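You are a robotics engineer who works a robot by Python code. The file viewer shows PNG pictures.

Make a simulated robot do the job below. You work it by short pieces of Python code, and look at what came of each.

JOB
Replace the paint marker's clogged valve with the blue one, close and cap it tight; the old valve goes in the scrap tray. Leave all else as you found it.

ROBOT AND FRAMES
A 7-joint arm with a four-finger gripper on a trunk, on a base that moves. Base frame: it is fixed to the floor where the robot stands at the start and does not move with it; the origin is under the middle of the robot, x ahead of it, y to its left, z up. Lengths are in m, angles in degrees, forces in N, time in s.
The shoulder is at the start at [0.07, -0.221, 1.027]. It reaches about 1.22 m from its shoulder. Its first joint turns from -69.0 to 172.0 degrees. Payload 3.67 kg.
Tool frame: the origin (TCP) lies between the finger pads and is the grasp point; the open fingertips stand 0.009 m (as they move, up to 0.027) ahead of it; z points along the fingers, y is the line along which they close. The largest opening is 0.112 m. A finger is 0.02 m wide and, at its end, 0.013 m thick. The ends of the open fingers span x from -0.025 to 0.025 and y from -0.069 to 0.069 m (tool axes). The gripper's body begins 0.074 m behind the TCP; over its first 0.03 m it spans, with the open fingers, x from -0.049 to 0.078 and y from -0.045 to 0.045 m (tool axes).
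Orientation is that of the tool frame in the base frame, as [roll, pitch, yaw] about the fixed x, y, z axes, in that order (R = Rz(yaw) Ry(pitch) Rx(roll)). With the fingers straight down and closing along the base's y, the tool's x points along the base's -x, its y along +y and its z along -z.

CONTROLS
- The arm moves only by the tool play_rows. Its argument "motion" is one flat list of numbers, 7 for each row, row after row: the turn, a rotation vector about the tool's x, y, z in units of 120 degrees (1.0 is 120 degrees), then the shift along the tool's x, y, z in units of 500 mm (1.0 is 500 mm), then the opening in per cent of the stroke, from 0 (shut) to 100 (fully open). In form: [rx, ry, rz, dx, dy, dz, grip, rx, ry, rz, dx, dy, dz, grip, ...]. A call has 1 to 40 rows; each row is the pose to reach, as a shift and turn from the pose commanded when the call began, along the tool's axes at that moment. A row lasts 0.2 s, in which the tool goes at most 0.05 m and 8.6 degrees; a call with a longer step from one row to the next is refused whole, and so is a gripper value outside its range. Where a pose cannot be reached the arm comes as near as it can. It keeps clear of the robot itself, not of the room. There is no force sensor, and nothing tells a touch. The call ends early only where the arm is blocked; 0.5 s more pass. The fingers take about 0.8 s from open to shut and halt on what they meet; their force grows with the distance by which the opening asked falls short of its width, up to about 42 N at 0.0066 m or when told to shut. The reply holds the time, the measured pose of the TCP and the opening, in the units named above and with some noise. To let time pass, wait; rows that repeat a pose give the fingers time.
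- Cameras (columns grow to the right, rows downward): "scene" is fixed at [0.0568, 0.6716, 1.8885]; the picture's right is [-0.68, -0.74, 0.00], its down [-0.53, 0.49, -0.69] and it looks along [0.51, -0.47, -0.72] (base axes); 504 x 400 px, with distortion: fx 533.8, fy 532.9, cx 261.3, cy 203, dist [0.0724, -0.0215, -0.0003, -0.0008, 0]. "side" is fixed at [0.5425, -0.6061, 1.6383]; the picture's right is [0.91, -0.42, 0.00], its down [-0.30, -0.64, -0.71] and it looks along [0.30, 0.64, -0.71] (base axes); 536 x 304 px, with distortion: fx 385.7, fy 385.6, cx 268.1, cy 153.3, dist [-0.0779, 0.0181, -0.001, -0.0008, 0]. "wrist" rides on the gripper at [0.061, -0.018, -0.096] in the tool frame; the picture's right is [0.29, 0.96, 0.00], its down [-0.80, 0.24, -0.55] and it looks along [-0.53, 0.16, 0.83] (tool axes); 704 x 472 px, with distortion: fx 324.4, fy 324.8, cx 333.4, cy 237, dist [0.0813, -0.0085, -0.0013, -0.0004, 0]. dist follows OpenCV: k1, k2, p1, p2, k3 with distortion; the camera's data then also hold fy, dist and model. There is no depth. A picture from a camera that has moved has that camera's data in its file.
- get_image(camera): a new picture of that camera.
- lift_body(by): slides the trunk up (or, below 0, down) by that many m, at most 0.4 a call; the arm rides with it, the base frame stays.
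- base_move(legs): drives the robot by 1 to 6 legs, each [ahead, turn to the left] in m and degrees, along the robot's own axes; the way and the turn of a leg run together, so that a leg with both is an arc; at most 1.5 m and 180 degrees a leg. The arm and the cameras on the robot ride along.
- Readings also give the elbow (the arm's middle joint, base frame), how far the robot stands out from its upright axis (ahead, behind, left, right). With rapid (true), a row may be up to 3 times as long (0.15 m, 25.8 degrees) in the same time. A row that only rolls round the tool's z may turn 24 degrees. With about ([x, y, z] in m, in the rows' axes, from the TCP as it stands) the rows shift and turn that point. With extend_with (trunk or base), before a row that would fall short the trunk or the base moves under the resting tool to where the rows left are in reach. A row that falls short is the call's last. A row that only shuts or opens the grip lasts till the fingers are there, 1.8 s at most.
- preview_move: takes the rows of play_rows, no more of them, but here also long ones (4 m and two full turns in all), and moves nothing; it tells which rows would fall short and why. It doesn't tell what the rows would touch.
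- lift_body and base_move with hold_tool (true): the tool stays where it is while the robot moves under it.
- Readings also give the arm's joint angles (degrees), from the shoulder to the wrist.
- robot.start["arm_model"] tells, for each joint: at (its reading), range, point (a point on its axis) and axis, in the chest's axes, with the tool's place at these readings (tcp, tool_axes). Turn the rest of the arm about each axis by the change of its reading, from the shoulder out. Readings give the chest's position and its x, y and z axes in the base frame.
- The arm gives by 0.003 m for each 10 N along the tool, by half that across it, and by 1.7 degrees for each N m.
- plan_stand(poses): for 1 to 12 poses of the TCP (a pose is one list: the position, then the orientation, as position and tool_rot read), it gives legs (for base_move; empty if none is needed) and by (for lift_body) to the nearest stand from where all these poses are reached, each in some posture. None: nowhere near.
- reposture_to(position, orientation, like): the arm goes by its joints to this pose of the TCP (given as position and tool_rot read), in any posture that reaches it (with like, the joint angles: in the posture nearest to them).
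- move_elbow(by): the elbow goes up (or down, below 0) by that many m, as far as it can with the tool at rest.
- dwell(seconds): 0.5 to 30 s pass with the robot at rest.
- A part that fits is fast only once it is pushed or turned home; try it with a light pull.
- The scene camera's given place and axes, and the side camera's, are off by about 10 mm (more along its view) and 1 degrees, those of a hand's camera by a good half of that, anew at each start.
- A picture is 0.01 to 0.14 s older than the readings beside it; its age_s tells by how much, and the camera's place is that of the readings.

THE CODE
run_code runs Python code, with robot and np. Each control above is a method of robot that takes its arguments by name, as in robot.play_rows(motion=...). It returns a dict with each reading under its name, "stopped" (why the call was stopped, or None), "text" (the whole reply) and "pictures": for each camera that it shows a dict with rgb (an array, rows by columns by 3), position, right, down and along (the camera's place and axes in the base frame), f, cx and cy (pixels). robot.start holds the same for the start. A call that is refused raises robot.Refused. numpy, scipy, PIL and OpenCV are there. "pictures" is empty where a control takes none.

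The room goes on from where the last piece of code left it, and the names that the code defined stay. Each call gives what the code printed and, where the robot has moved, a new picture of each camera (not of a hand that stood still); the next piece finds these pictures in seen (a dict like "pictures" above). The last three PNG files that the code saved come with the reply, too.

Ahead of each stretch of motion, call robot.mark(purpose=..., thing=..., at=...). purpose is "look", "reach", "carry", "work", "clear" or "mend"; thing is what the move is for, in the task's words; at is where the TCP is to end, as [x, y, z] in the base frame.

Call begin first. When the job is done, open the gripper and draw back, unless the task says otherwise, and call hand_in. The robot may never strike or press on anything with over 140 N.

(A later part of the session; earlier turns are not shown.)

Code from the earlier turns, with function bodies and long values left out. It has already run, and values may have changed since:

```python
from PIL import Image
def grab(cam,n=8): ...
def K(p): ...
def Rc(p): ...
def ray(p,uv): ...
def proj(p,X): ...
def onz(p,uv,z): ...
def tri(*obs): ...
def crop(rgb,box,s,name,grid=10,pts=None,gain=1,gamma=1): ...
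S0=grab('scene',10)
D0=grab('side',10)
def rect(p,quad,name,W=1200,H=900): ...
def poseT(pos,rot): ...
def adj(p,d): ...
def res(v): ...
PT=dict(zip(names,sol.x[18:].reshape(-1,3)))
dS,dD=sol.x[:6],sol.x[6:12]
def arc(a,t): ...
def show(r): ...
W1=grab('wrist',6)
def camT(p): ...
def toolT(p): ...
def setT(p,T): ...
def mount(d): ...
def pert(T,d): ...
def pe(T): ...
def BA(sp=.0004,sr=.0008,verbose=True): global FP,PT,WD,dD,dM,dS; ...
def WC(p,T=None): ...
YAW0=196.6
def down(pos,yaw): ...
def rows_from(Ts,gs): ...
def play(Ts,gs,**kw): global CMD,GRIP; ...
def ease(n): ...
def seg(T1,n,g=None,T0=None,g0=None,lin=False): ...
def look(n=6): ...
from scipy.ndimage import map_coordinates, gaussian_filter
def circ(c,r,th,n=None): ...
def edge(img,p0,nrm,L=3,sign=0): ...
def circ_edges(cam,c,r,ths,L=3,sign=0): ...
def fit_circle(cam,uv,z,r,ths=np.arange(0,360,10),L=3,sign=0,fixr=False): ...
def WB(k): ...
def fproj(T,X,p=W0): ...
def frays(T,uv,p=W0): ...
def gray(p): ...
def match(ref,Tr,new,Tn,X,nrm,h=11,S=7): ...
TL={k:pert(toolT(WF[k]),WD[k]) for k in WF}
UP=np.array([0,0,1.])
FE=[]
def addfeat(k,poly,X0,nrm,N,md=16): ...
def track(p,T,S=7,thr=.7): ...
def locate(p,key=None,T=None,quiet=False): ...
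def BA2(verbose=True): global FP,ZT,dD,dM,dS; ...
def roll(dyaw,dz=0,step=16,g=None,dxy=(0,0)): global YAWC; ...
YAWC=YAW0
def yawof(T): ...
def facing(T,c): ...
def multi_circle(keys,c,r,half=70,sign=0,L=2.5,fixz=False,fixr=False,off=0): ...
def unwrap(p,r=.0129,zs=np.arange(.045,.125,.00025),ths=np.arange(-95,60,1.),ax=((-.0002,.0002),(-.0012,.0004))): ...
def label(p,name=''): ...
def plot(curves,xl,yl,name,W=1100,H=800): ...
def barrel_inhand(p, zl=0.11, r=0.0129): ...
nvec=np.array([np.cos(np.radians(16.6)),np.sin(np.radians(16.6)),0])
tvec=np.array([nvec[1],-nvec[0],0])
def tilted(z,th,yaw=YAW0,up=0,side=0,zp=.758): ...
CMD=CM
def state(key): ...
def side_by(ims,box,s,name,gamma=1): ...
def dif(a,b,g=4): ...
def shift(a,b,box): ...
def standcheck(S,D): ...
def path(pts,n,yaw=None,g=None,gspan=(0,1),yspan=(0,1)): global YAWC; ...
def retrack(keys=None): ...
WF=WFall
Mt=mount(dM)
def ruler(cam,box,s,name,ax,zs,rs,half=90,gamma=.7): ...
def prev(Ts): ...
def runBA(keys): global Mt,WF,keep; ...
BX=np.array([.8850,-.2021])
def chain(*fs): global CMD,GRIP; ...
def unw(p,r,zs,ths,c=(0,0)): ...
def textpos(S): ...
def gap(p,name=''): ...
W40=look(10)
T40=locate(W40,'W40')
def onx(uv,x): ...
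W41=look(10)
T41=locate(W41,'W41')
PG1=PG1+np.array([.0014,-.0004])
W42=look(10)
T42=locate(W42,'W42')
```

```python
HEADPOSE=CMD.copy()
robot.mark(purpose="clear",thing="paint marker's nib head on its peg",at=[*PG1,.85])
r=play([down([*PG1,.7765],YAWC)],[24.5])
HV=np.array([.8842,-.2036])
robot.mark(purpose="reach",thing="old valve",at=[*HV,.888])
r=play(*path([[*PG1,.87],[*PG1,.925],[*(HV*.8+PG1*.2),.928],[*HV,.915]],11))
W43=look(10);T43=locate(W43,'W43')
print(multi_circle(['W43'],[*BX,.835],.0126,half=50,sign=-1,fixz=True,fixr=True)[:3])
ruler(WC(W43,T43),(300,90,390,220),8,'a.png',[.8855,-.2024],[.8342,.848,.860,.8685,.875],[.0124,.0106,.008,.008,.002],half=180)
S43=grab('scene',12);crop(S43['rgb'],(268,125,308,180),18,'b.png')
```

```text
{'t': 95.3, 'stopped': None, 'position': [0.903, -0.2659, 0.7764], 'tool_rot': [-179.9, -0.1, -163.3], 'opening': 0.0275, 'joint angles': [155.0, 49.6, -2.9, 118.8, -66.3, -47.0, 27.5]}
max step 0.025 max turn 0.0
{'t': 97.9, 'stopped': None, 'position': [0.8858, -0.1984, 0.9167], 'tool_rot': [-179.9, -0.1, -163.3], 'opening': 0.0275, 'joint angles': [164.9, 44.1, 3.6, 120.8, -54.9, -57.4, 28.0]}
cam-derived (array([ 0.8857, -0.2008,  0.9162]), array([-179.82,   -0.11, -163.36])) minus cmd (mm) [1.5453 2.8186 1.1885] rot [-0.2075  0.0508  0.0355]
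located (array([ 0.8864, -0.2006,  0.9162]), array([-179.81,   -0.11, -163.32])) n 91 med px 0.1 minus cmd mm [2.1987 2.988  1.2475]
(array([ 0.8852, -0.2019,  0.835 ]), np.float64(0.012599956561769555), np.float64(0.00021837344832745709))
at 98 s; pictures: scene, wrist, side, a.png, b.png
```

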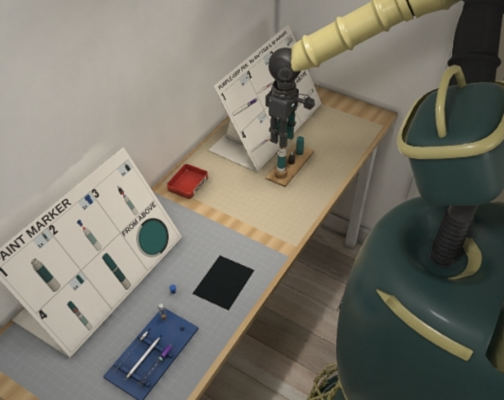

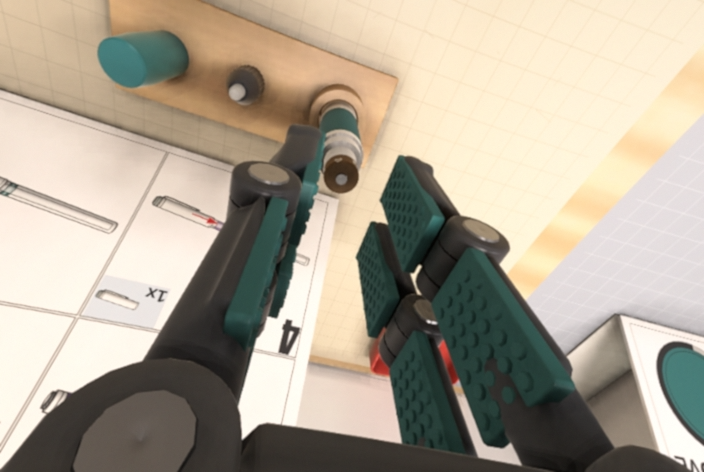

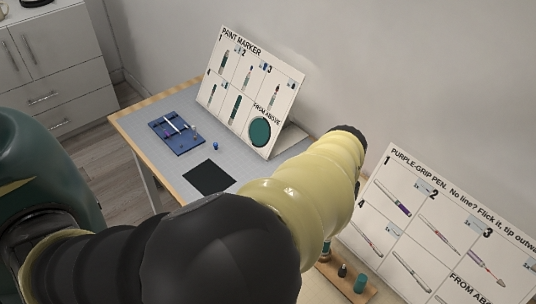

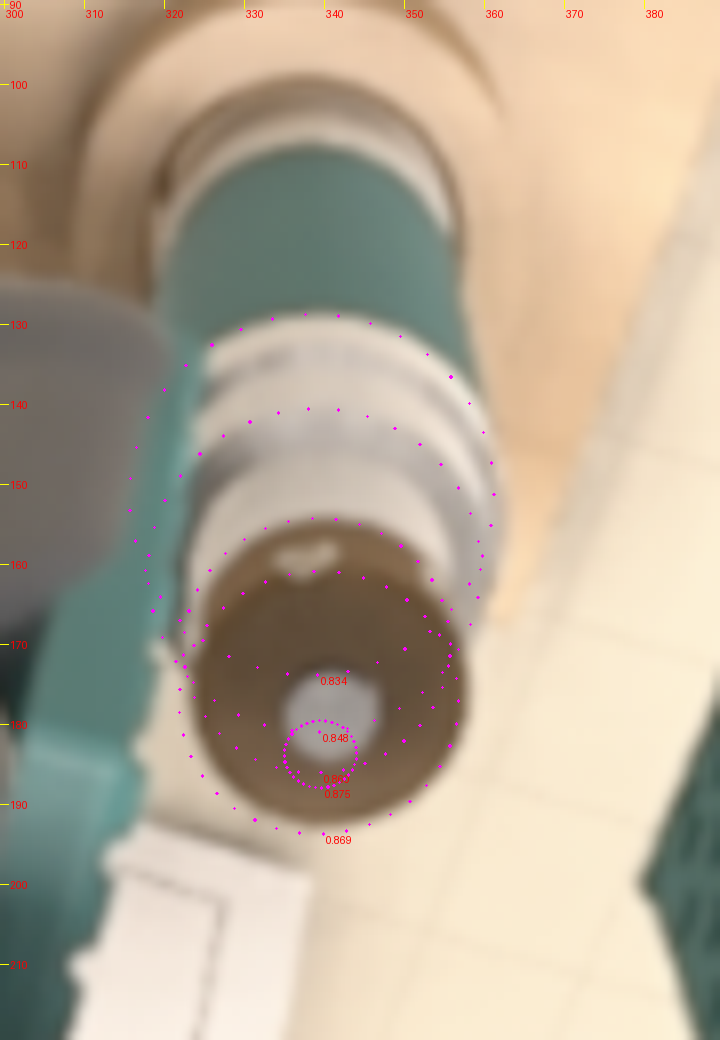

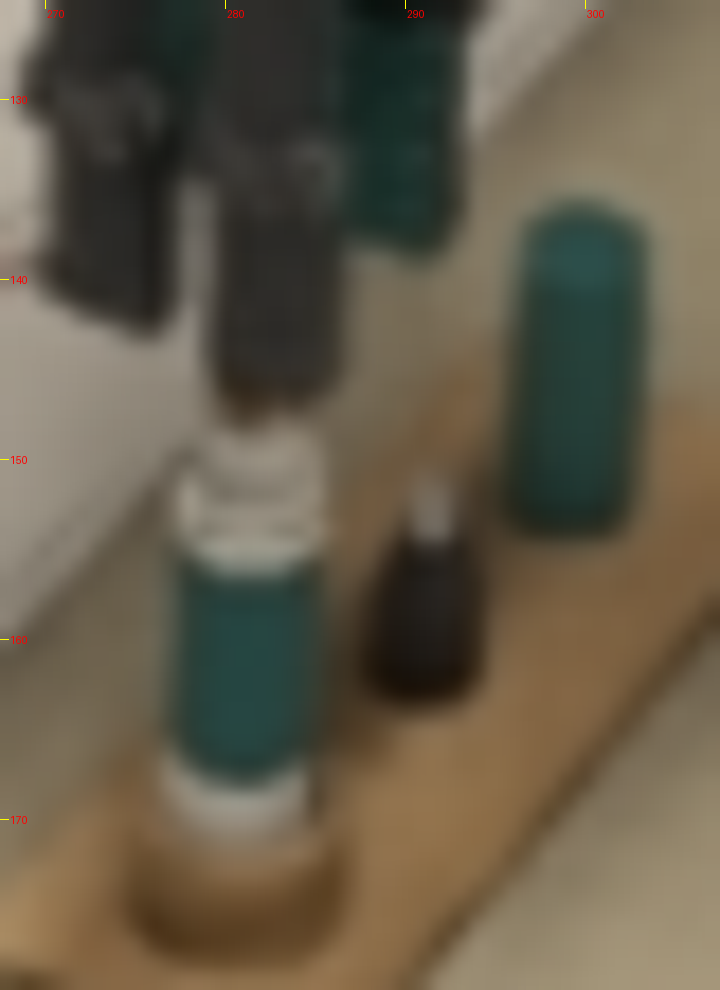

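```python
c,rr,uv,sd,E=fit_circle(WC(W43,T43),(340.7,176.5),.868,.0077,ths=np.arange(-70,130,8),sign=1);print(c,rr,sd)
BX=np.array([.8852,-.2019])
HV=np.array([.8838,-.2042])
r=play(*seg(down([*HV,.8882],YAWC),5,g=21))
W44=look(10);T44=locate(W44,'W44')
c,rr,uv,sd,E=fit_circle(WC(W44,T44),proj(WC(W44,T44),[*BX,.868])[0],.868,.0077,ths=np.arange(-70,130,8),sign=1);print(c,rr,sd,(np.linalg.inv(T44)@[*c,1])[:3]*1000)
print((np.linalg.inv(T44)@[*BX,.864,1])[:3]*1000)
ruler(WC(W44,T44),(300,110,400,240),8,'a.png',BX,[.8342,.848,.860,.868],[.0124,.0106,.0077,.0077],half=180)
```

```text
[ 0.8849 -0.202   0.868 ] 0.00803123834647789 4.811535579553493e-05
{'t': 99.1, 'stopped': None, 'position': [0.8835, -0.2035, 0.8878], 'tool_rot': [-180.0, -0.2, -163.3], 'opening': 0.0243, 'joint angles': [162.9, 44.0, 2.5, 121.5, -56.5, -54.4, 28.6]}
cam-derived (array([ 0.8852, -0.2046,  0.8898]), array([-179.94,   -0.2 , -163.28])) minus cmd (mm) [ 1.3882 -0.3538  1.6291] rot [-0.1164  0.1747  0.1166]
located (array([ 0.8851, -0.2033,  0.8889]), array([-179.98,   -0.14, -163.33])) n 82 med px 0.11 minus cmd mm [1.3086 0.8513 0.7235]
[ 0.8848 -0.2021  0.868 ] 0.008028008780306014 3.928870502618987e-05 [-0.1657  1.2884 20.9226]
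[-0.5658  1.3713 24.9216]
at 99 s; pictures: scene, wrist, side, a.png
```

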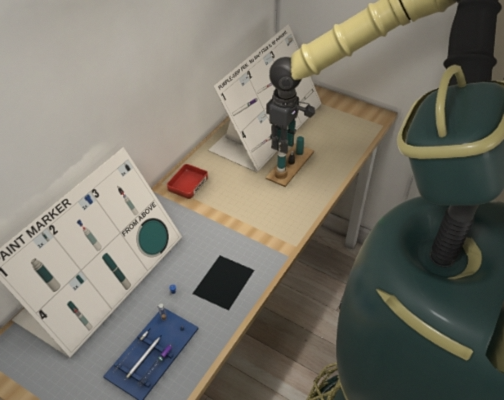

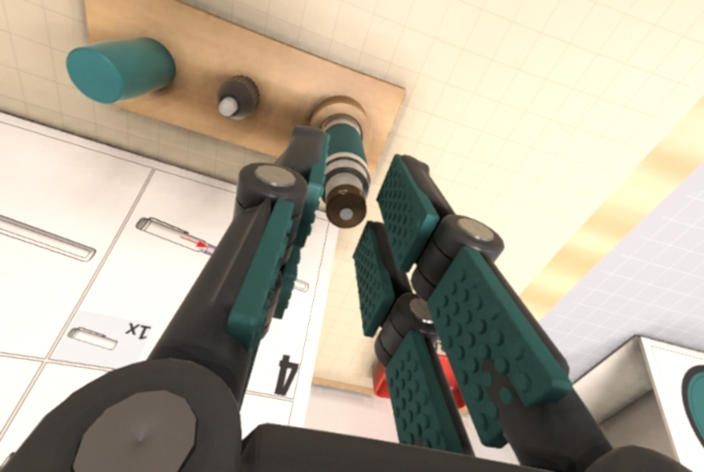

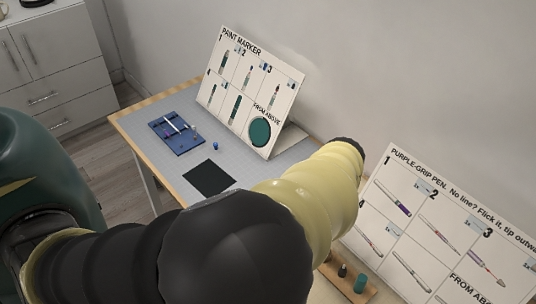

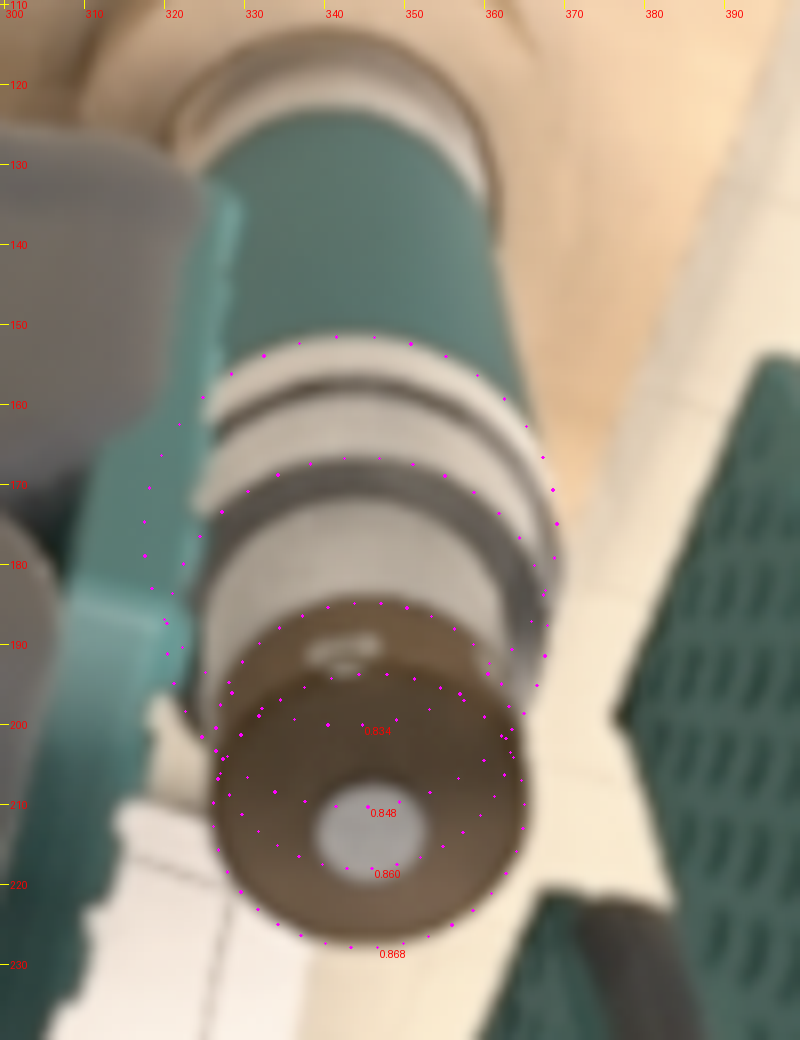

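```python
HV=HV+np.array([-.0001,.0009])
T=down([*HV,.8882],YAWC)
r=play([T,T],[16,0])
W45=look(10);T45=locate(W45,'W45')
robot.mark(purpose="work",thing="old valve, drawn out of the neck",at=[*HV,.92])
if .010<r['opening']<.016:
    r=play(*seg(down([*HV,.893],YAWC),4))
    W46=look(10);T46=locate(W46,'W46')
    side_by([W45['rgb'],W46['rgb']],(315,110,385,240),8,'a.png',gamma=.7)
```

```text
{'t': 100.1, 'stopped': None, 'position': [0.8829, -0.203, 0.8888], 'tool_rot': [-180.0, -0.2, -163.3], 'opening': 0.0124, 'joint angles': [163.0, 44.0, 2.4, 121.6, -56.4, -54.4, 28.7]}
cam-derived (array([ 0.8847, -0.2027,  0.8891]), array([-179.98,   -0.27, -163.27])) minus cmd (mm) [0.9546 0.5926 0.8726] rot [-0.0953  0.2499  0.1289]
located (array([ 0.8843, -0.2025,  0.8893]), array([ 179.97,   -0.17, -163.32])) n 86 med px 0.1 minus cmd mm [0.5709 0.7519 1.1401]
{'t': 101.3, 'stopped': None, 'position': [0.8844, -0.2018, 0.8924], 'tool_rot': [179.9, -0.2, -163.3], 'opening': 0.0124, 'joint angles': [163.3, 44.4, 2.9, 121.4, -56.5, -55.3, 28.7]}
cam-derived (array([ 0.885 , -0.2041,  0.8939]), array([ 179.97,   -0.24, -163.28])) minus cmd (mm) [ 1.2828 -0.817   0.921 ] rot [-0.0386  0.2349  0.1238]
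located (array([ 0.8855, -0.2025,  0.8941]), array([ 179.94,   -0.2 , -163.32])) n 88 med px 0.1 minus cmd mm [1.827  0.7523 1.1365]
at 101 s; pictures: scene, wrist, side, a.png
```

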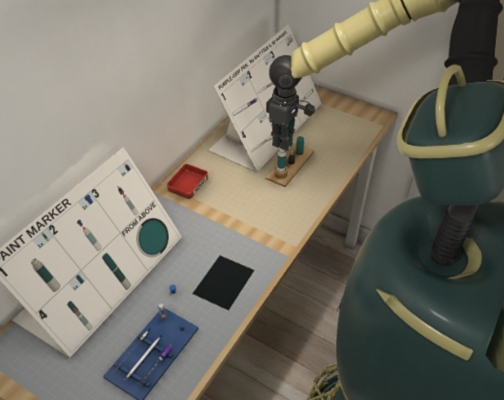

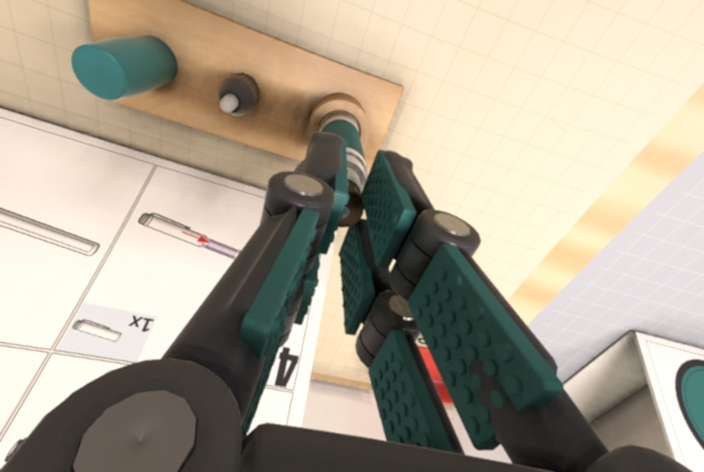

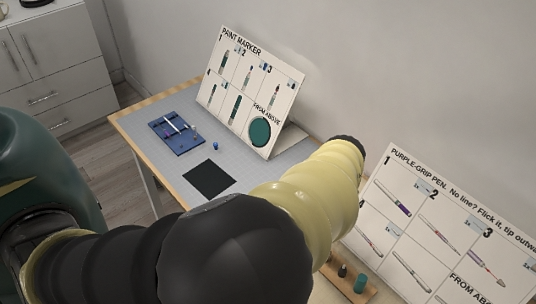

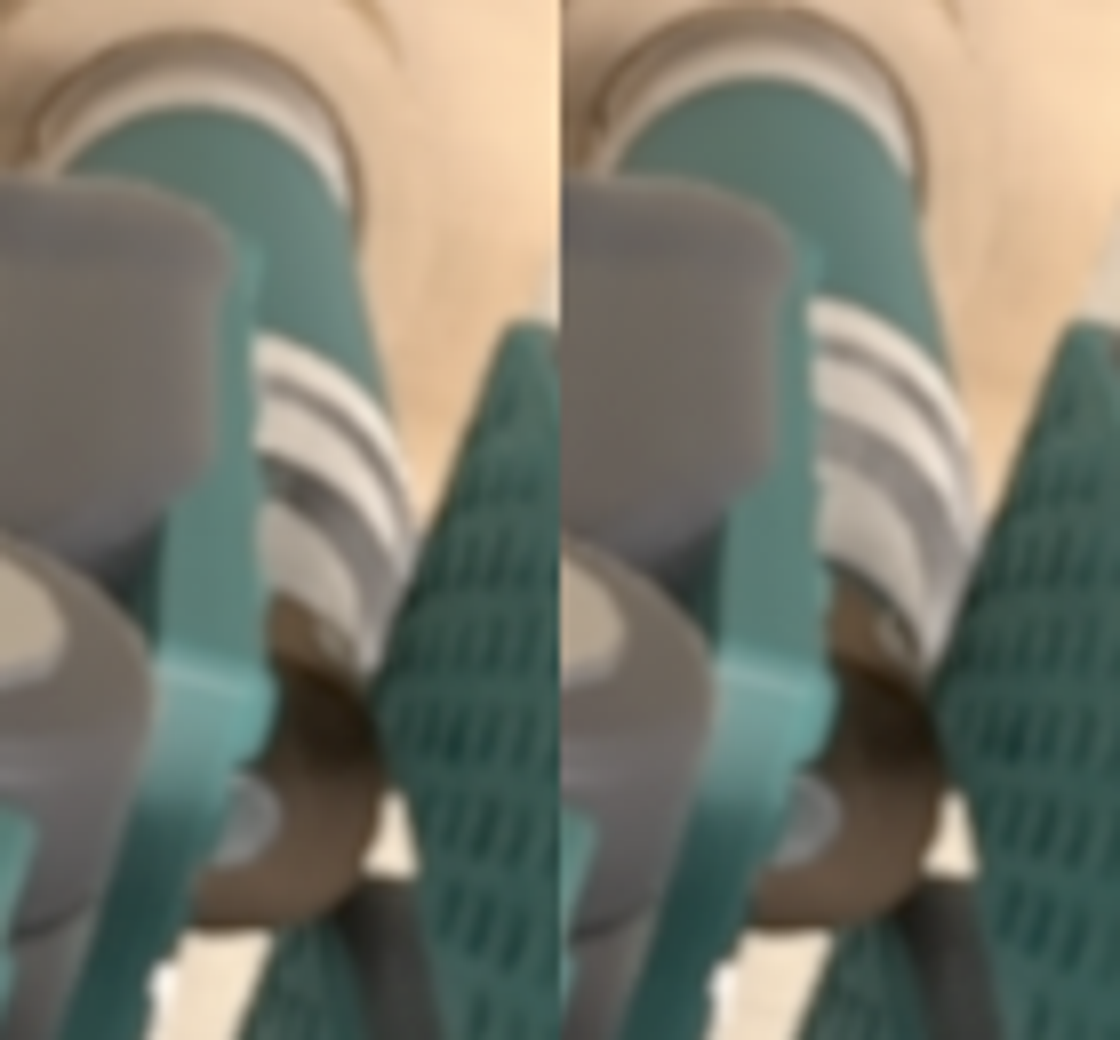

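```python
r=play(*seg(down([*HV,.916],YAWC),5))
W47=look(10);T47=locate(W47,'W47')
crop(W47['rgb'],(315,100,385,240),8,'a.png',gamma=.7)
Sa,Da=adj(S0,dS),adj(D0,dD)
TR=np.array([(onz(Sa,a,.765)+onz(Da,b,.765))/2 for a,b in(((186,163.3),(353.5,172)),((207,172),(336.5,187)),((190,194.5),(310,169)),((167,185.5),(326.5,155.5)))])
print(TR,TR.mean(0))
c1=WC(W1,TL['W1'])
crop(W1['rgb'],(360,220,480,320),8,'b.png',pts=proj(c1,np.vstack([TR,TR.mean(0),[*TR.mean(0)[:2],.743]])))
```

```text
{'t': 102.6, 'stopped': None, 'position': [0.8847, -0.201, 0.9151], 'tool_rot': [-180.0, -0.2, -163.3], 'opening': 0.0124, 'joint angles': [165.1, 43.9, 3.3, 120.9, -54.6, -57.1, 27.8]}
cam-derived (array([ 0.8846, -0.2013,  0.9165]), array([ 179.91,   -0.01, -163.15])) minus cmd (mm) [0.9325 1.9977 0.4743] rot [0.0784 0.0387 0.2517]
located (array([ 0.8852, -0.2006,  0.9159]), array([ 179.98,   -0.15, -163.33])) n 86 med px 0.09 minus cmd mm [ 1.4774  2.7132 -0.0818]
[[ 1.109  -0.0052  0.765 ]
 [ 1.0322 -0.031   0.765 ]
 [ 0.9942  0.0658  0.765 ]
 [ 1.0702  0.0936  0.765 ]] [1.0514 0.0308 0.765 ]
at 103 s; pictures: scene, wrist, side, a.png, b.png
```

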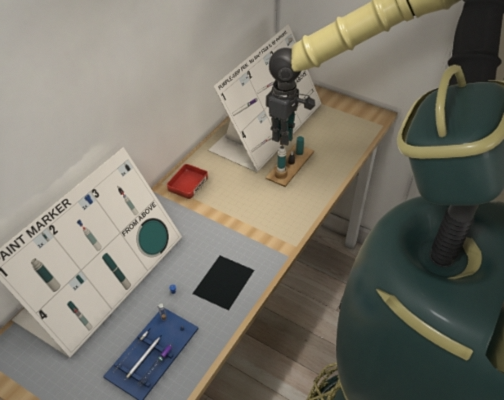

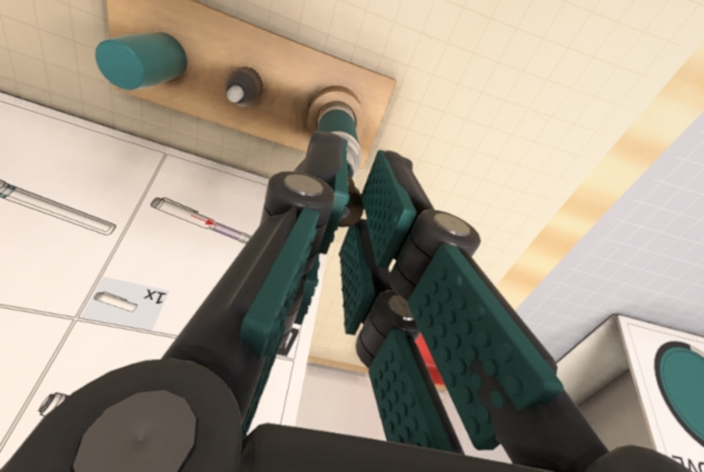

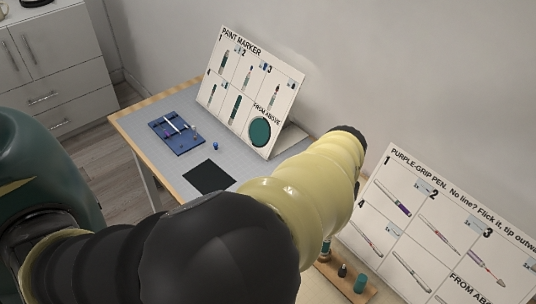

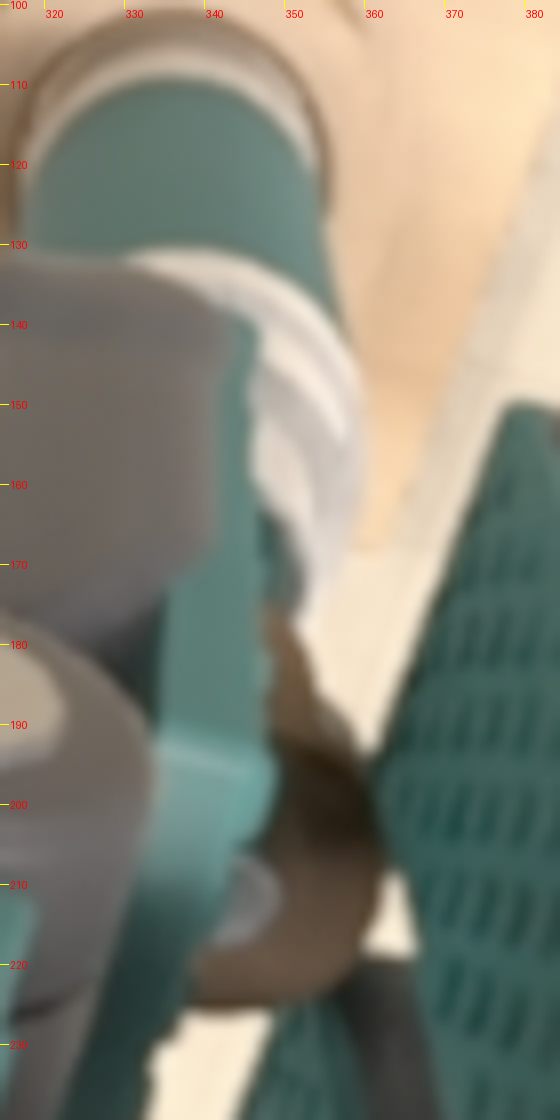

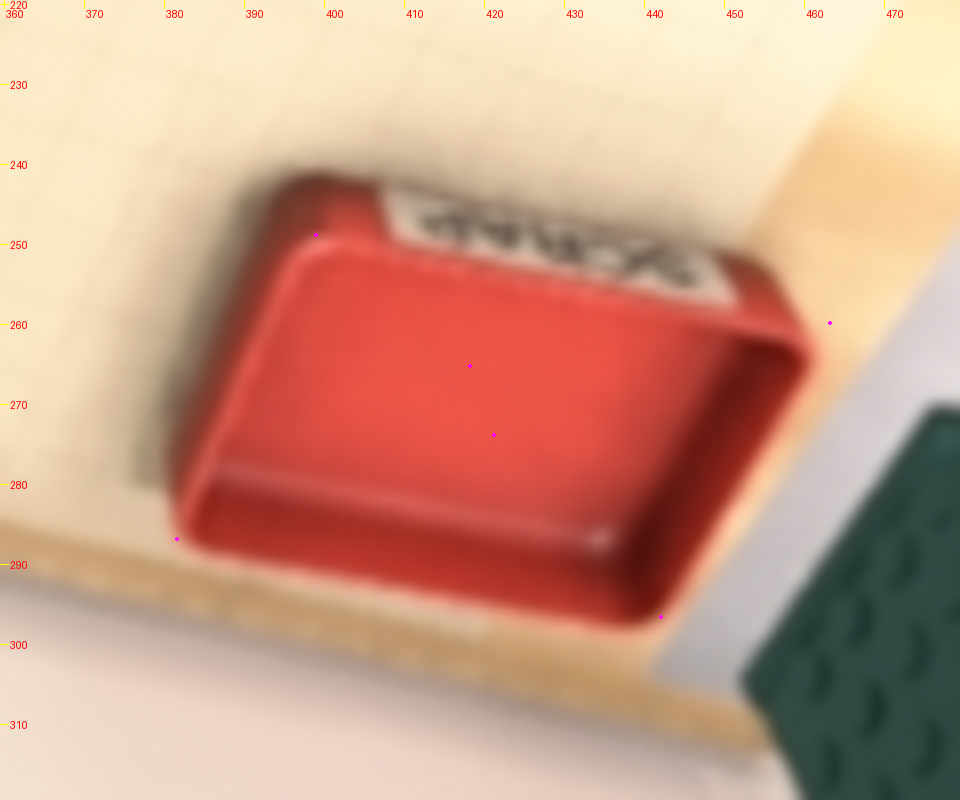

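```python
TY=np.array([1.048,.027])
y0=YAWC
Ts,gs=path([[.895,-.13,.925],[.95,0,.90],[*TY,.86],[*TY,.789]],14,yaw=200.)
t=robot.preview_move(motion=rows_from(Ts,gs))['text'];print(t)
if 'every row' in t:
    robot.mark(purpose="carry",thing="old valve to the scrap tray",at=[*TY,.789])
    r=play(Ts,gs);print(r['elbow'])
    W48=look(6)
else: YAWC=y0
```

```text
max step 0.0352 max turn 0.2
every row is in reach
{'t': 105.9, 'stopped': None, 'position': [1.0478, 0.0275, 0.7881], 'tool_rot': [179.9, -0.1, -160.0], 'opening': 0.0124, 'joint angles': [128.5, 24.6, 24.8, 94.2, -47.2, -50.1, 29.0]}
[0.7748, -0.2458, 1.2988]
cam-derived (array([1.0493, 0.0297, 0.79  ]), array([ 179.98,   -0.1 , -159.9 ])) minus cmd (mm) [1.2531 2.6938 0.9667] rot [-0.0153  0.0958  0.1009]
at 106 s; pictures: scene, wrist, side
```

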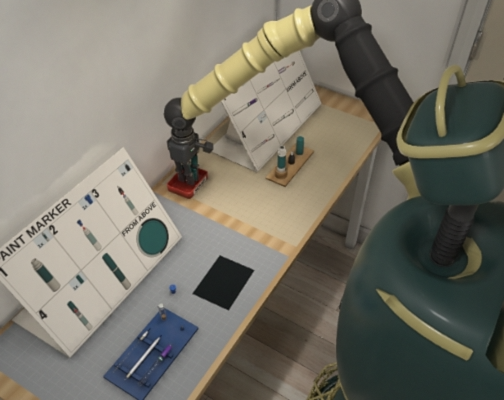

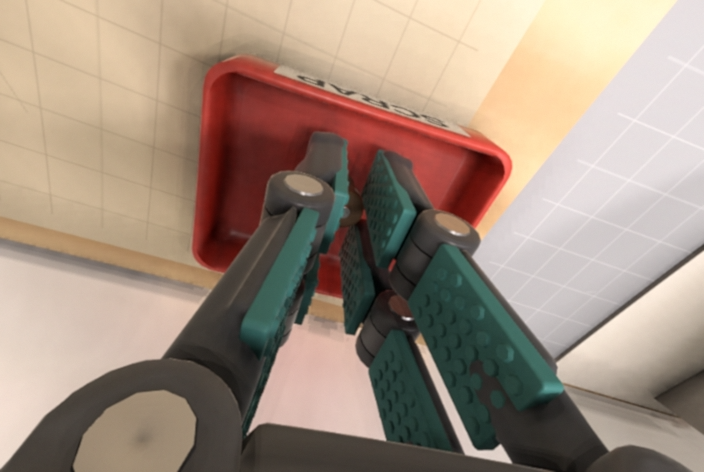

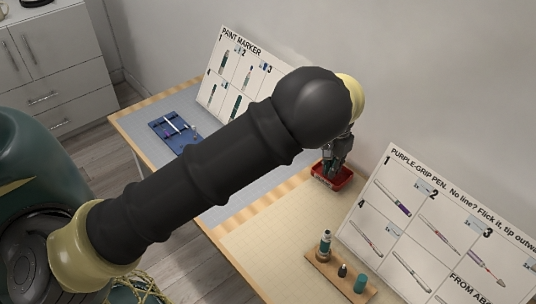

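```python
robot.mark(purpose="clear",thing="old valve in the scrap tray",at=[*TY,.85])
r=play([CMD.copy()],[24])
BV=np.array([.7682,.2968])
Ts,gs=path([[*TY,.86],[.93,.05,.885],[.79,.19,.875],[*BV,.855],[*BV,.822]],17,yaw=YAW0)
t=robot.preview_move(motion=rows_from(Ts,gs))['text'];print(t)
if 'every row' in t:
    robot.mark(purpose="reach",thing="blue valve",at=[*BV,.783])
    r=play(Ts,gs);print(r['elbow'])
    W49=look(10)
    crop(W49['rgb'],(300,110,390,220),9,'a.png',gamma=.7,pts=proj(WC(W49),circ(PT['valve'],.008,np.radians(np.arange(0,360,15)))))
    S49=grab('scene',10);D49=grab('side',10);crop(S49['rgb'],(160,155,215,205),14,'b.png',gamma=.8)
```

```text
{'t': 106.4, 'stopped': None, 'position': [1.048, 0.0274, 0.7881], 'tool_rot': [179.9, -0.1, -160.0], 'opening': 0.0263, 'joint angles': [128.4, 24.6, 24.8, 94.2, -47.2, -50.0, 28.9]}
max step 0.0385 max turn 0.2
every row is in reach
{'t': 110.3, 'stopped': None, 'position': [0.7664, 0.2968, 0.8194], 'tool_rot': [179.9, -0.2, -163.2], 'opening': 0.0263, 'joint angles': [138.2, -2.0, 37.6, 110.9, -37.4, -39.1, 61.3]}
[0.6817, -0.0177, 1.3956]
cam-derived (array([0.7681, 0.2968, 0.821 ]), array([ 179.8 ,   -0.23, -163.03])) minus cmd (mm) [-0.1412 -0.0133 -1.0165] rot [0.1273 0.2783 0.3687]
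at 110 s; pictures: scene, wrist, side, a.png, b.png
```

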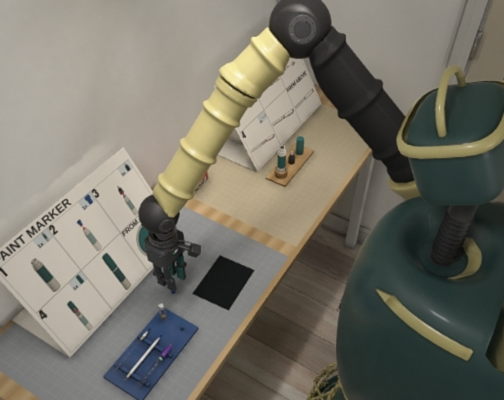

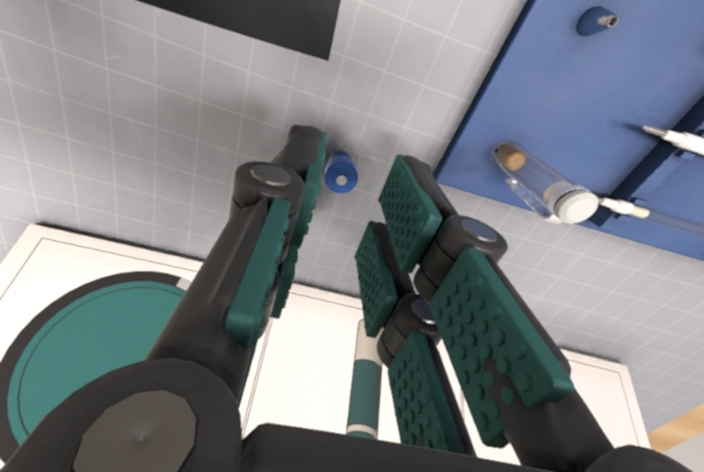

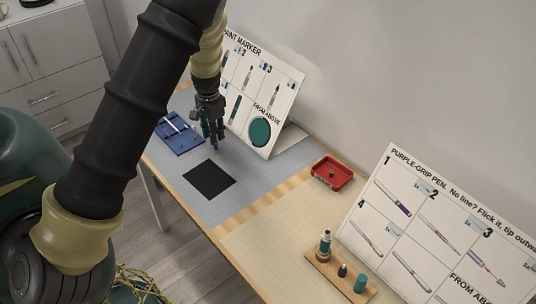

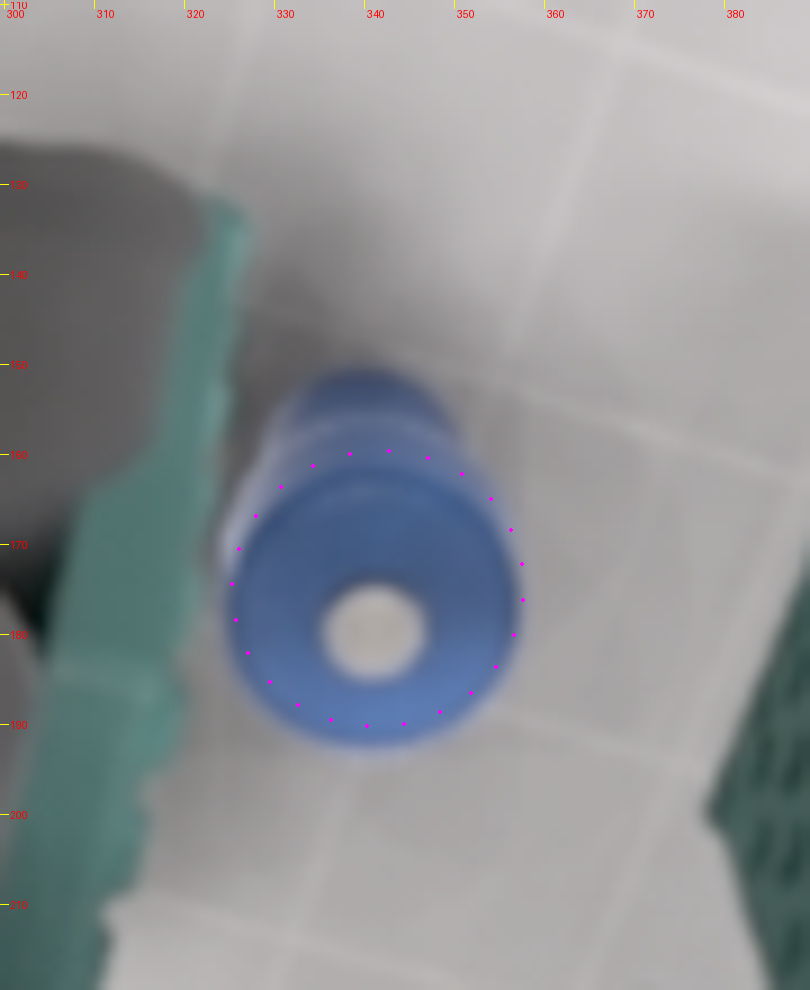

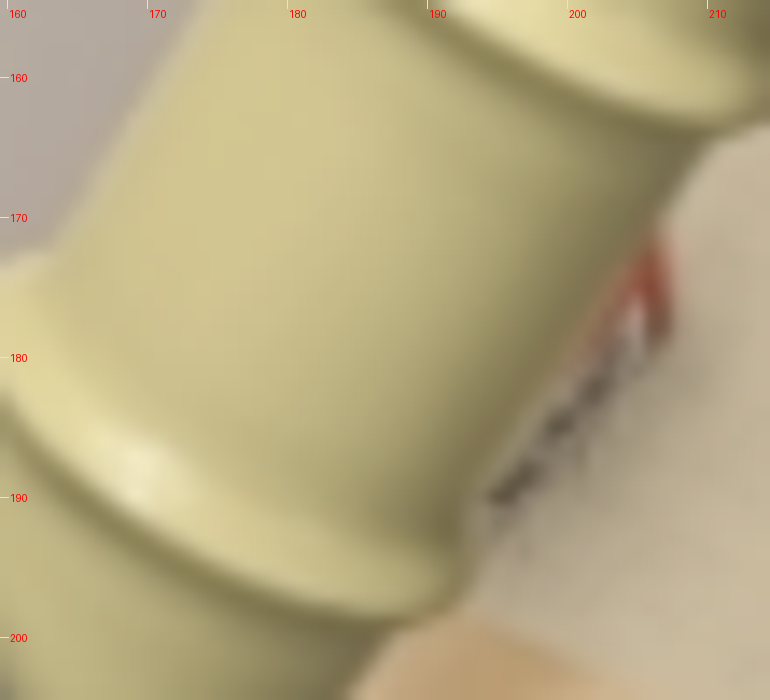

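```python
def flange(p,uv,z,ths=np.arange(85,276,6),sign=1,ch=None):
    cam=setT(p,Mt)
    if ch is not None: cam['rgb']=np.repeat(p['rgb'][...,ch:ch+1],3,2)
    c,rr,u,sd,E=fit_circle(cam,uv,z,.008,ths=ths,sign=sign);return c,rr,sd,E
for n,p,uv,z in(('old43',W43,(340.7,176.5),T43[2,3]-.868),('old44',W44,(345.5,210),T44[2,3]-.868),('blue',W49,(341,177),.0585)):
    for ch in(None,0):
        c,rr,sd,E=flange(p,uv,z,ch=ch);print(n,ch,c*1000,round(rr*1000,3),round(sd*1000,3))
# table distance from the grid of the grey mat and the black card's corner
print('card corner in tool',onz(setT(W49,Mt),(328.5,60.3),.0803), 'map',(np.linalg.inv(toolT(W49))@[*PT['m1'],1]))
print(tri((adj(S0,dS),(172.3,287.2)),(adj(D0,dD),(214.9,143.8)),(WC(W49),(341,177))))
crop(D49['rgb'],(305,150,360,200),14,'a.png',gamma=.8)
```

```text
old43 None [ 1.7319 -0.7787 48.2475] 8.027 0.046
old43 0 [ 1.7279 -0.7783 48.2475] 8.027 0.045
old44 None [-0.1481  1.289  20.9235] 8.048 0.05
old44 0 [-0.1497  1.2865 20.9235] 8.052 0.05
blue None [-2.8422  0.9658 58.5   ] 8.084 0.057
blue 0 [-2.8615  0.9727 58.5   ] 8.078 0.056
card corner in tool [ 0.0412 -0.0183  0.0803] map [ 0.0428 -0.019   0.0805  1.    ]
(array([0.7695, 0.2987, 0.7608]), [0.0004, 0.0005, 0.0009])
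at 110 s; pictures: a.png
```

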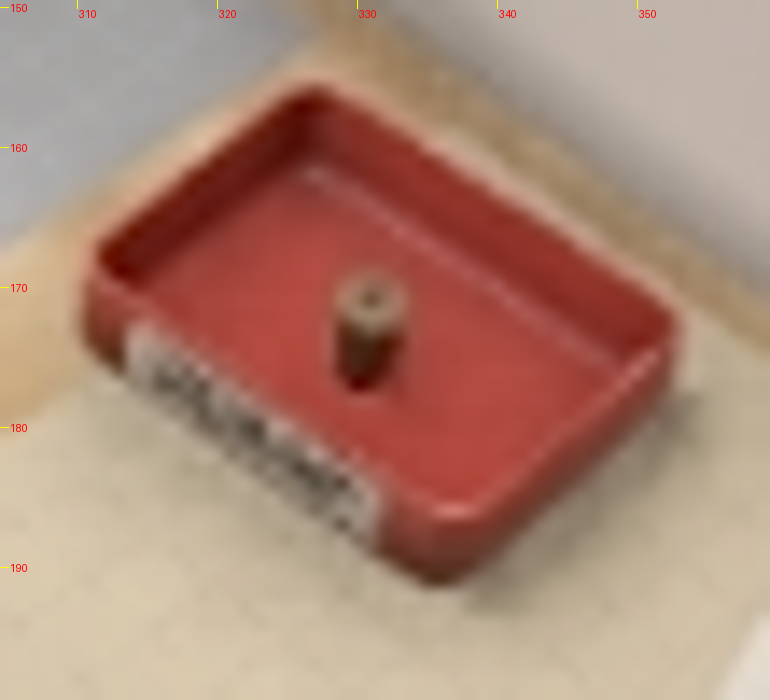

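```python
BV=BV+np.array([.0023,.0017])
r=play(*path([[*BV,.81],[*BV,.7852]],6,g=21))
W50=look(12)
for ch in(None,0):
    c,rr,sd,E=flange(W50,(343,210),.0213,ch=ch);print(ch,c*1000,round(rr*1000,3),round(sd*1000,3))
crop(W50['rgb'],(300,130,400,240),8,'a.png',gamma=.7,pts=E)
```

```text
max step 0.0079 max turn 0.0
{'t': 112.0, 'stopped': None, 'position': [0.7696, 0.3006, 0.7857], 'tool_rot': [179.9, -0.3, -163.2], 'opening': 0.0237, 'joint angles': [135.6, -3.9, 36.1, 110.2, -38.4, -36.5, 62.0]}
cam-derived (array([0.7716, 0.2995, 0.7864]), array([-179.99,   -0.14, -163.12])) minus cmd (mm) [1.0623 1.0134 1.2125] rot [-0.0477  0.1299  0.281 ]
None [ 1.092 -0.206 21.3  ] 8.71 0.435
0 [ 2.2358 -0.1667 21.3   ] 9.078 0.414
at 112 s; pictures: scene, wrist, side, a.png
```

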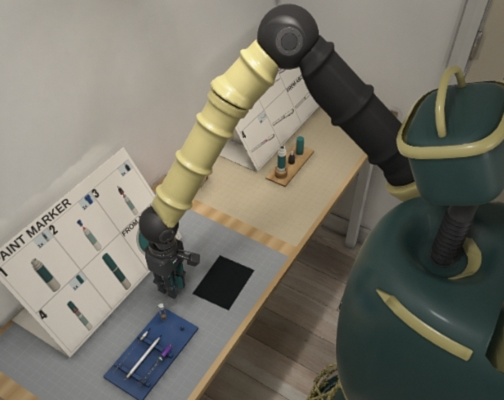

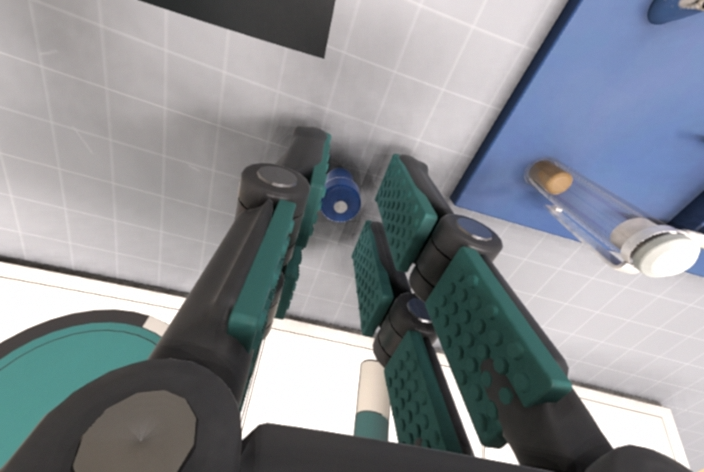

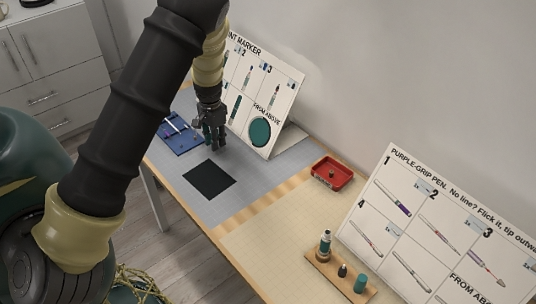

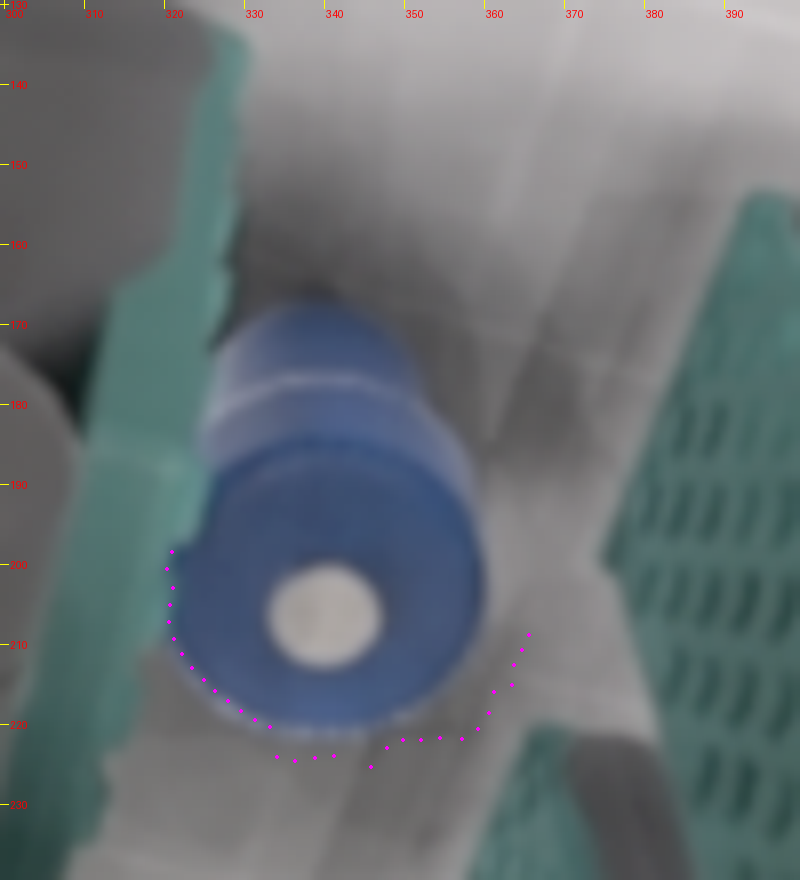

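```python
T49=down([.7678,.2973,.8208],YAW0+.25);T49=pert(T49,[0,0,0,.001,.003,0])
WF['W49']=W49;TL['W49']=T49;n0=len(FE)
addfeat('W49',[(5,5),(90,10),(320,75),(350,5),(490,5),(420,140),(280,110),(220,190),(190,240),(5,200)],np.array([0,0,.7404]),UP,45,22)
addfeat('W49',[(490,220),(700,280),(700,400),(640,350),(570,335)],np.array([0,0,.7404]),UP,12,22)
T50=locate(W50,'W50')
for k,uv in(('W49',(341,177)),('W50',(340.3,202.8))):
    for z in(.7605,.7615,.7625):
        c,rr,sd,E=flange(WF[k],uv,TL[k][2,3]-z,ch=0,ths=np.arange(85,262,6));print(k,z,c*1000,round(rr*1000,3),round(sd*1000,3),(TL[k]@[*c,1])[:3])
def blob(p,uv,R=10):
    x0,y0=int(uv[0])-R,int(uv[1])-R;a=p['rgb'][y0:y0+2*R+1,x0:x0+2*R+1,0].astype(float);w=np.clip((a-np.percentile(a,30))/(np.percentile(a,92)-np.percentile(a,30)),0,1);w=np.clip((w-.25)/.5,0,1)
    g=np.mgrid[:2*R+1,:2*R+1];return np.array([x0+(w*g[1]).sum()/w.sum(),y0+(w*g[0]).sum()/w.sum()]),np.sqrt(w.sum()/np.pi)
b49,b50=blob(W49,(341,180),8),blob(W50,(340,206),9);print(b49,b50)
print(tri((WC(W49,T49),b49[0]),(WC(W50,T50),b50[0])))
b43,b44=blob(W43,(341,179),8),blob(W44,(346,214),9);print(b43,b44,tri((WC(W43,T43),b43[0]),(WC(W44,T44),b44[0])))
# grid spacing on both mats as a scale check
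def rectify(p,T,c,name,half=.08,res=.0002):
    g=np.arange(-half,half,res);A,B=np.meshgrid(g,g);X=np.array(c)+A.ravel()[:,None]*tvec-B.ravel()[:,None]*nvec;u=fproj(T@Mt,X)
    im=np.stack([map_coordinates(p['rgb'][...,k],[u[:,1],u[:,0]],order=1).reshape(A.shape) for k in range(3)],2);Image.fromarray(im).save(name);return im
im=rectify(W49,T49,[.765,.27,.7404],'a.png')
```

```text
located (array([0.7706, 0.3006, 0.7861]), array([ 179.91,   -0.24, -163.15])) n 35 med px 0.08 minus cmd mm [0.1069 2.1301 0.9245]
W49 0.7605 [-3.5338  1.2144 60.3   ] 8.227 0.037 [0.7706 0.2995 0.7605]
W49 0.7615 [-3.1256  1.0658 59.3   ] 8.172 0.037 [0.7703 0.2993 0.7615]
W49 0.7625 [-2.7174  0.9172 58.3   ] 8.118 0.037 [0.77   0.299  0.7625]
W50 0.7605 [-0.062  -0.9041 25.6245] 8.099 0.09 [0.7708 0.2998 0.7605]
W50 0.7615 [ 0.4372 -1.0785 24.6245] 8.029 0.09 [0.7704 0.2995 0.7615]
W50 0.7625 [ 0.9365 -1.2529 23.6245] 7.96 0.089 [0.77   0.2992 0.7625]
(array([341.1249, 179.974 ]), np.float64(5.185623324384843)) (array([340.1728, 206.6515]), np.float64(6.321622049232187))
(array([0.7697, 0.2989, 0.766 ]), [0.0, 0.0])
(array([341.0405, 179.6527]), np.float64(5.587226974667593)) (array([346.074, 214.194]), np.float64(6.183845436819038)) (array([ 0.8855, -0.2015,  0.8693]), [0.0, 0.0])
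at 112 s; pictures: a.png
```

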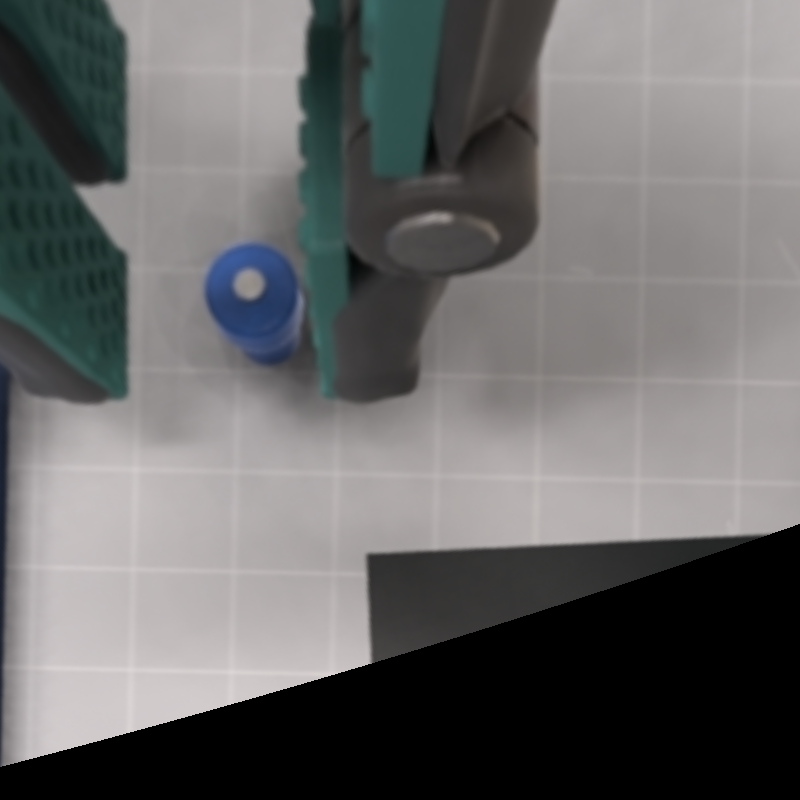

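```python
BV=BV+np.array([-.0004,-.0012])
r=play(*seg(down([*BV,.7826],YAWC),2,g=17))
W51=look(12);T51=locate(W51,'W51')
print((np.linalg.inv(T51)@[.7701,.2993,.7622,1])*1000)
b=blob(W51,(343,212),9);print(b)
for ch in(0,):
    c,rr,sd,E=flange(W51,b[0]-[0,3.8],T51[2,3]-.7622,ch=ch,ths=np.arange(85,232,6));print(ch,c*1000,round(rr*1000,3),round(sd*1000,3))
crop(W51['rgb'],(300,130,400,240),8,'a.png',gamma=.7,pts=E)
```

```text
{'t': 112.8, 'stopped': None, 'position': [0.7694, 0.2998, 0.7827], 'tool_rot': [179.9, -0.3, -163.2], 'opening': 0.0185, 'joint angles': [135.5, -4.0, 35.9, 110.3, -38.5, -36.2, 62.0]}
cam-derived (array([0.7685, 0.3   , 0.7843]), array([ 179.9 ,   -0.23, -163.17])) minus cmd (mm) [-1.609   2.6997  1.65  ] rot [0.0329 0.2512 0.2288]
located (array([0.7702, 0.2998, 0.7836]), array([ 179.89,   -0.29, -163.15])) n 33 med px 0.11 minus cmd mm [0.0768 2.5168 1.0318]
[   0.115    -0.5133   21.4317 1000.    ]
(array([341.1159, 211.5432]), np.float64(6.48508025209903))
0 [ 0.07   -0.4649 21.4318] 7.907 0.187
at 113 s; pictures: scene, wrist, side, a.png
```

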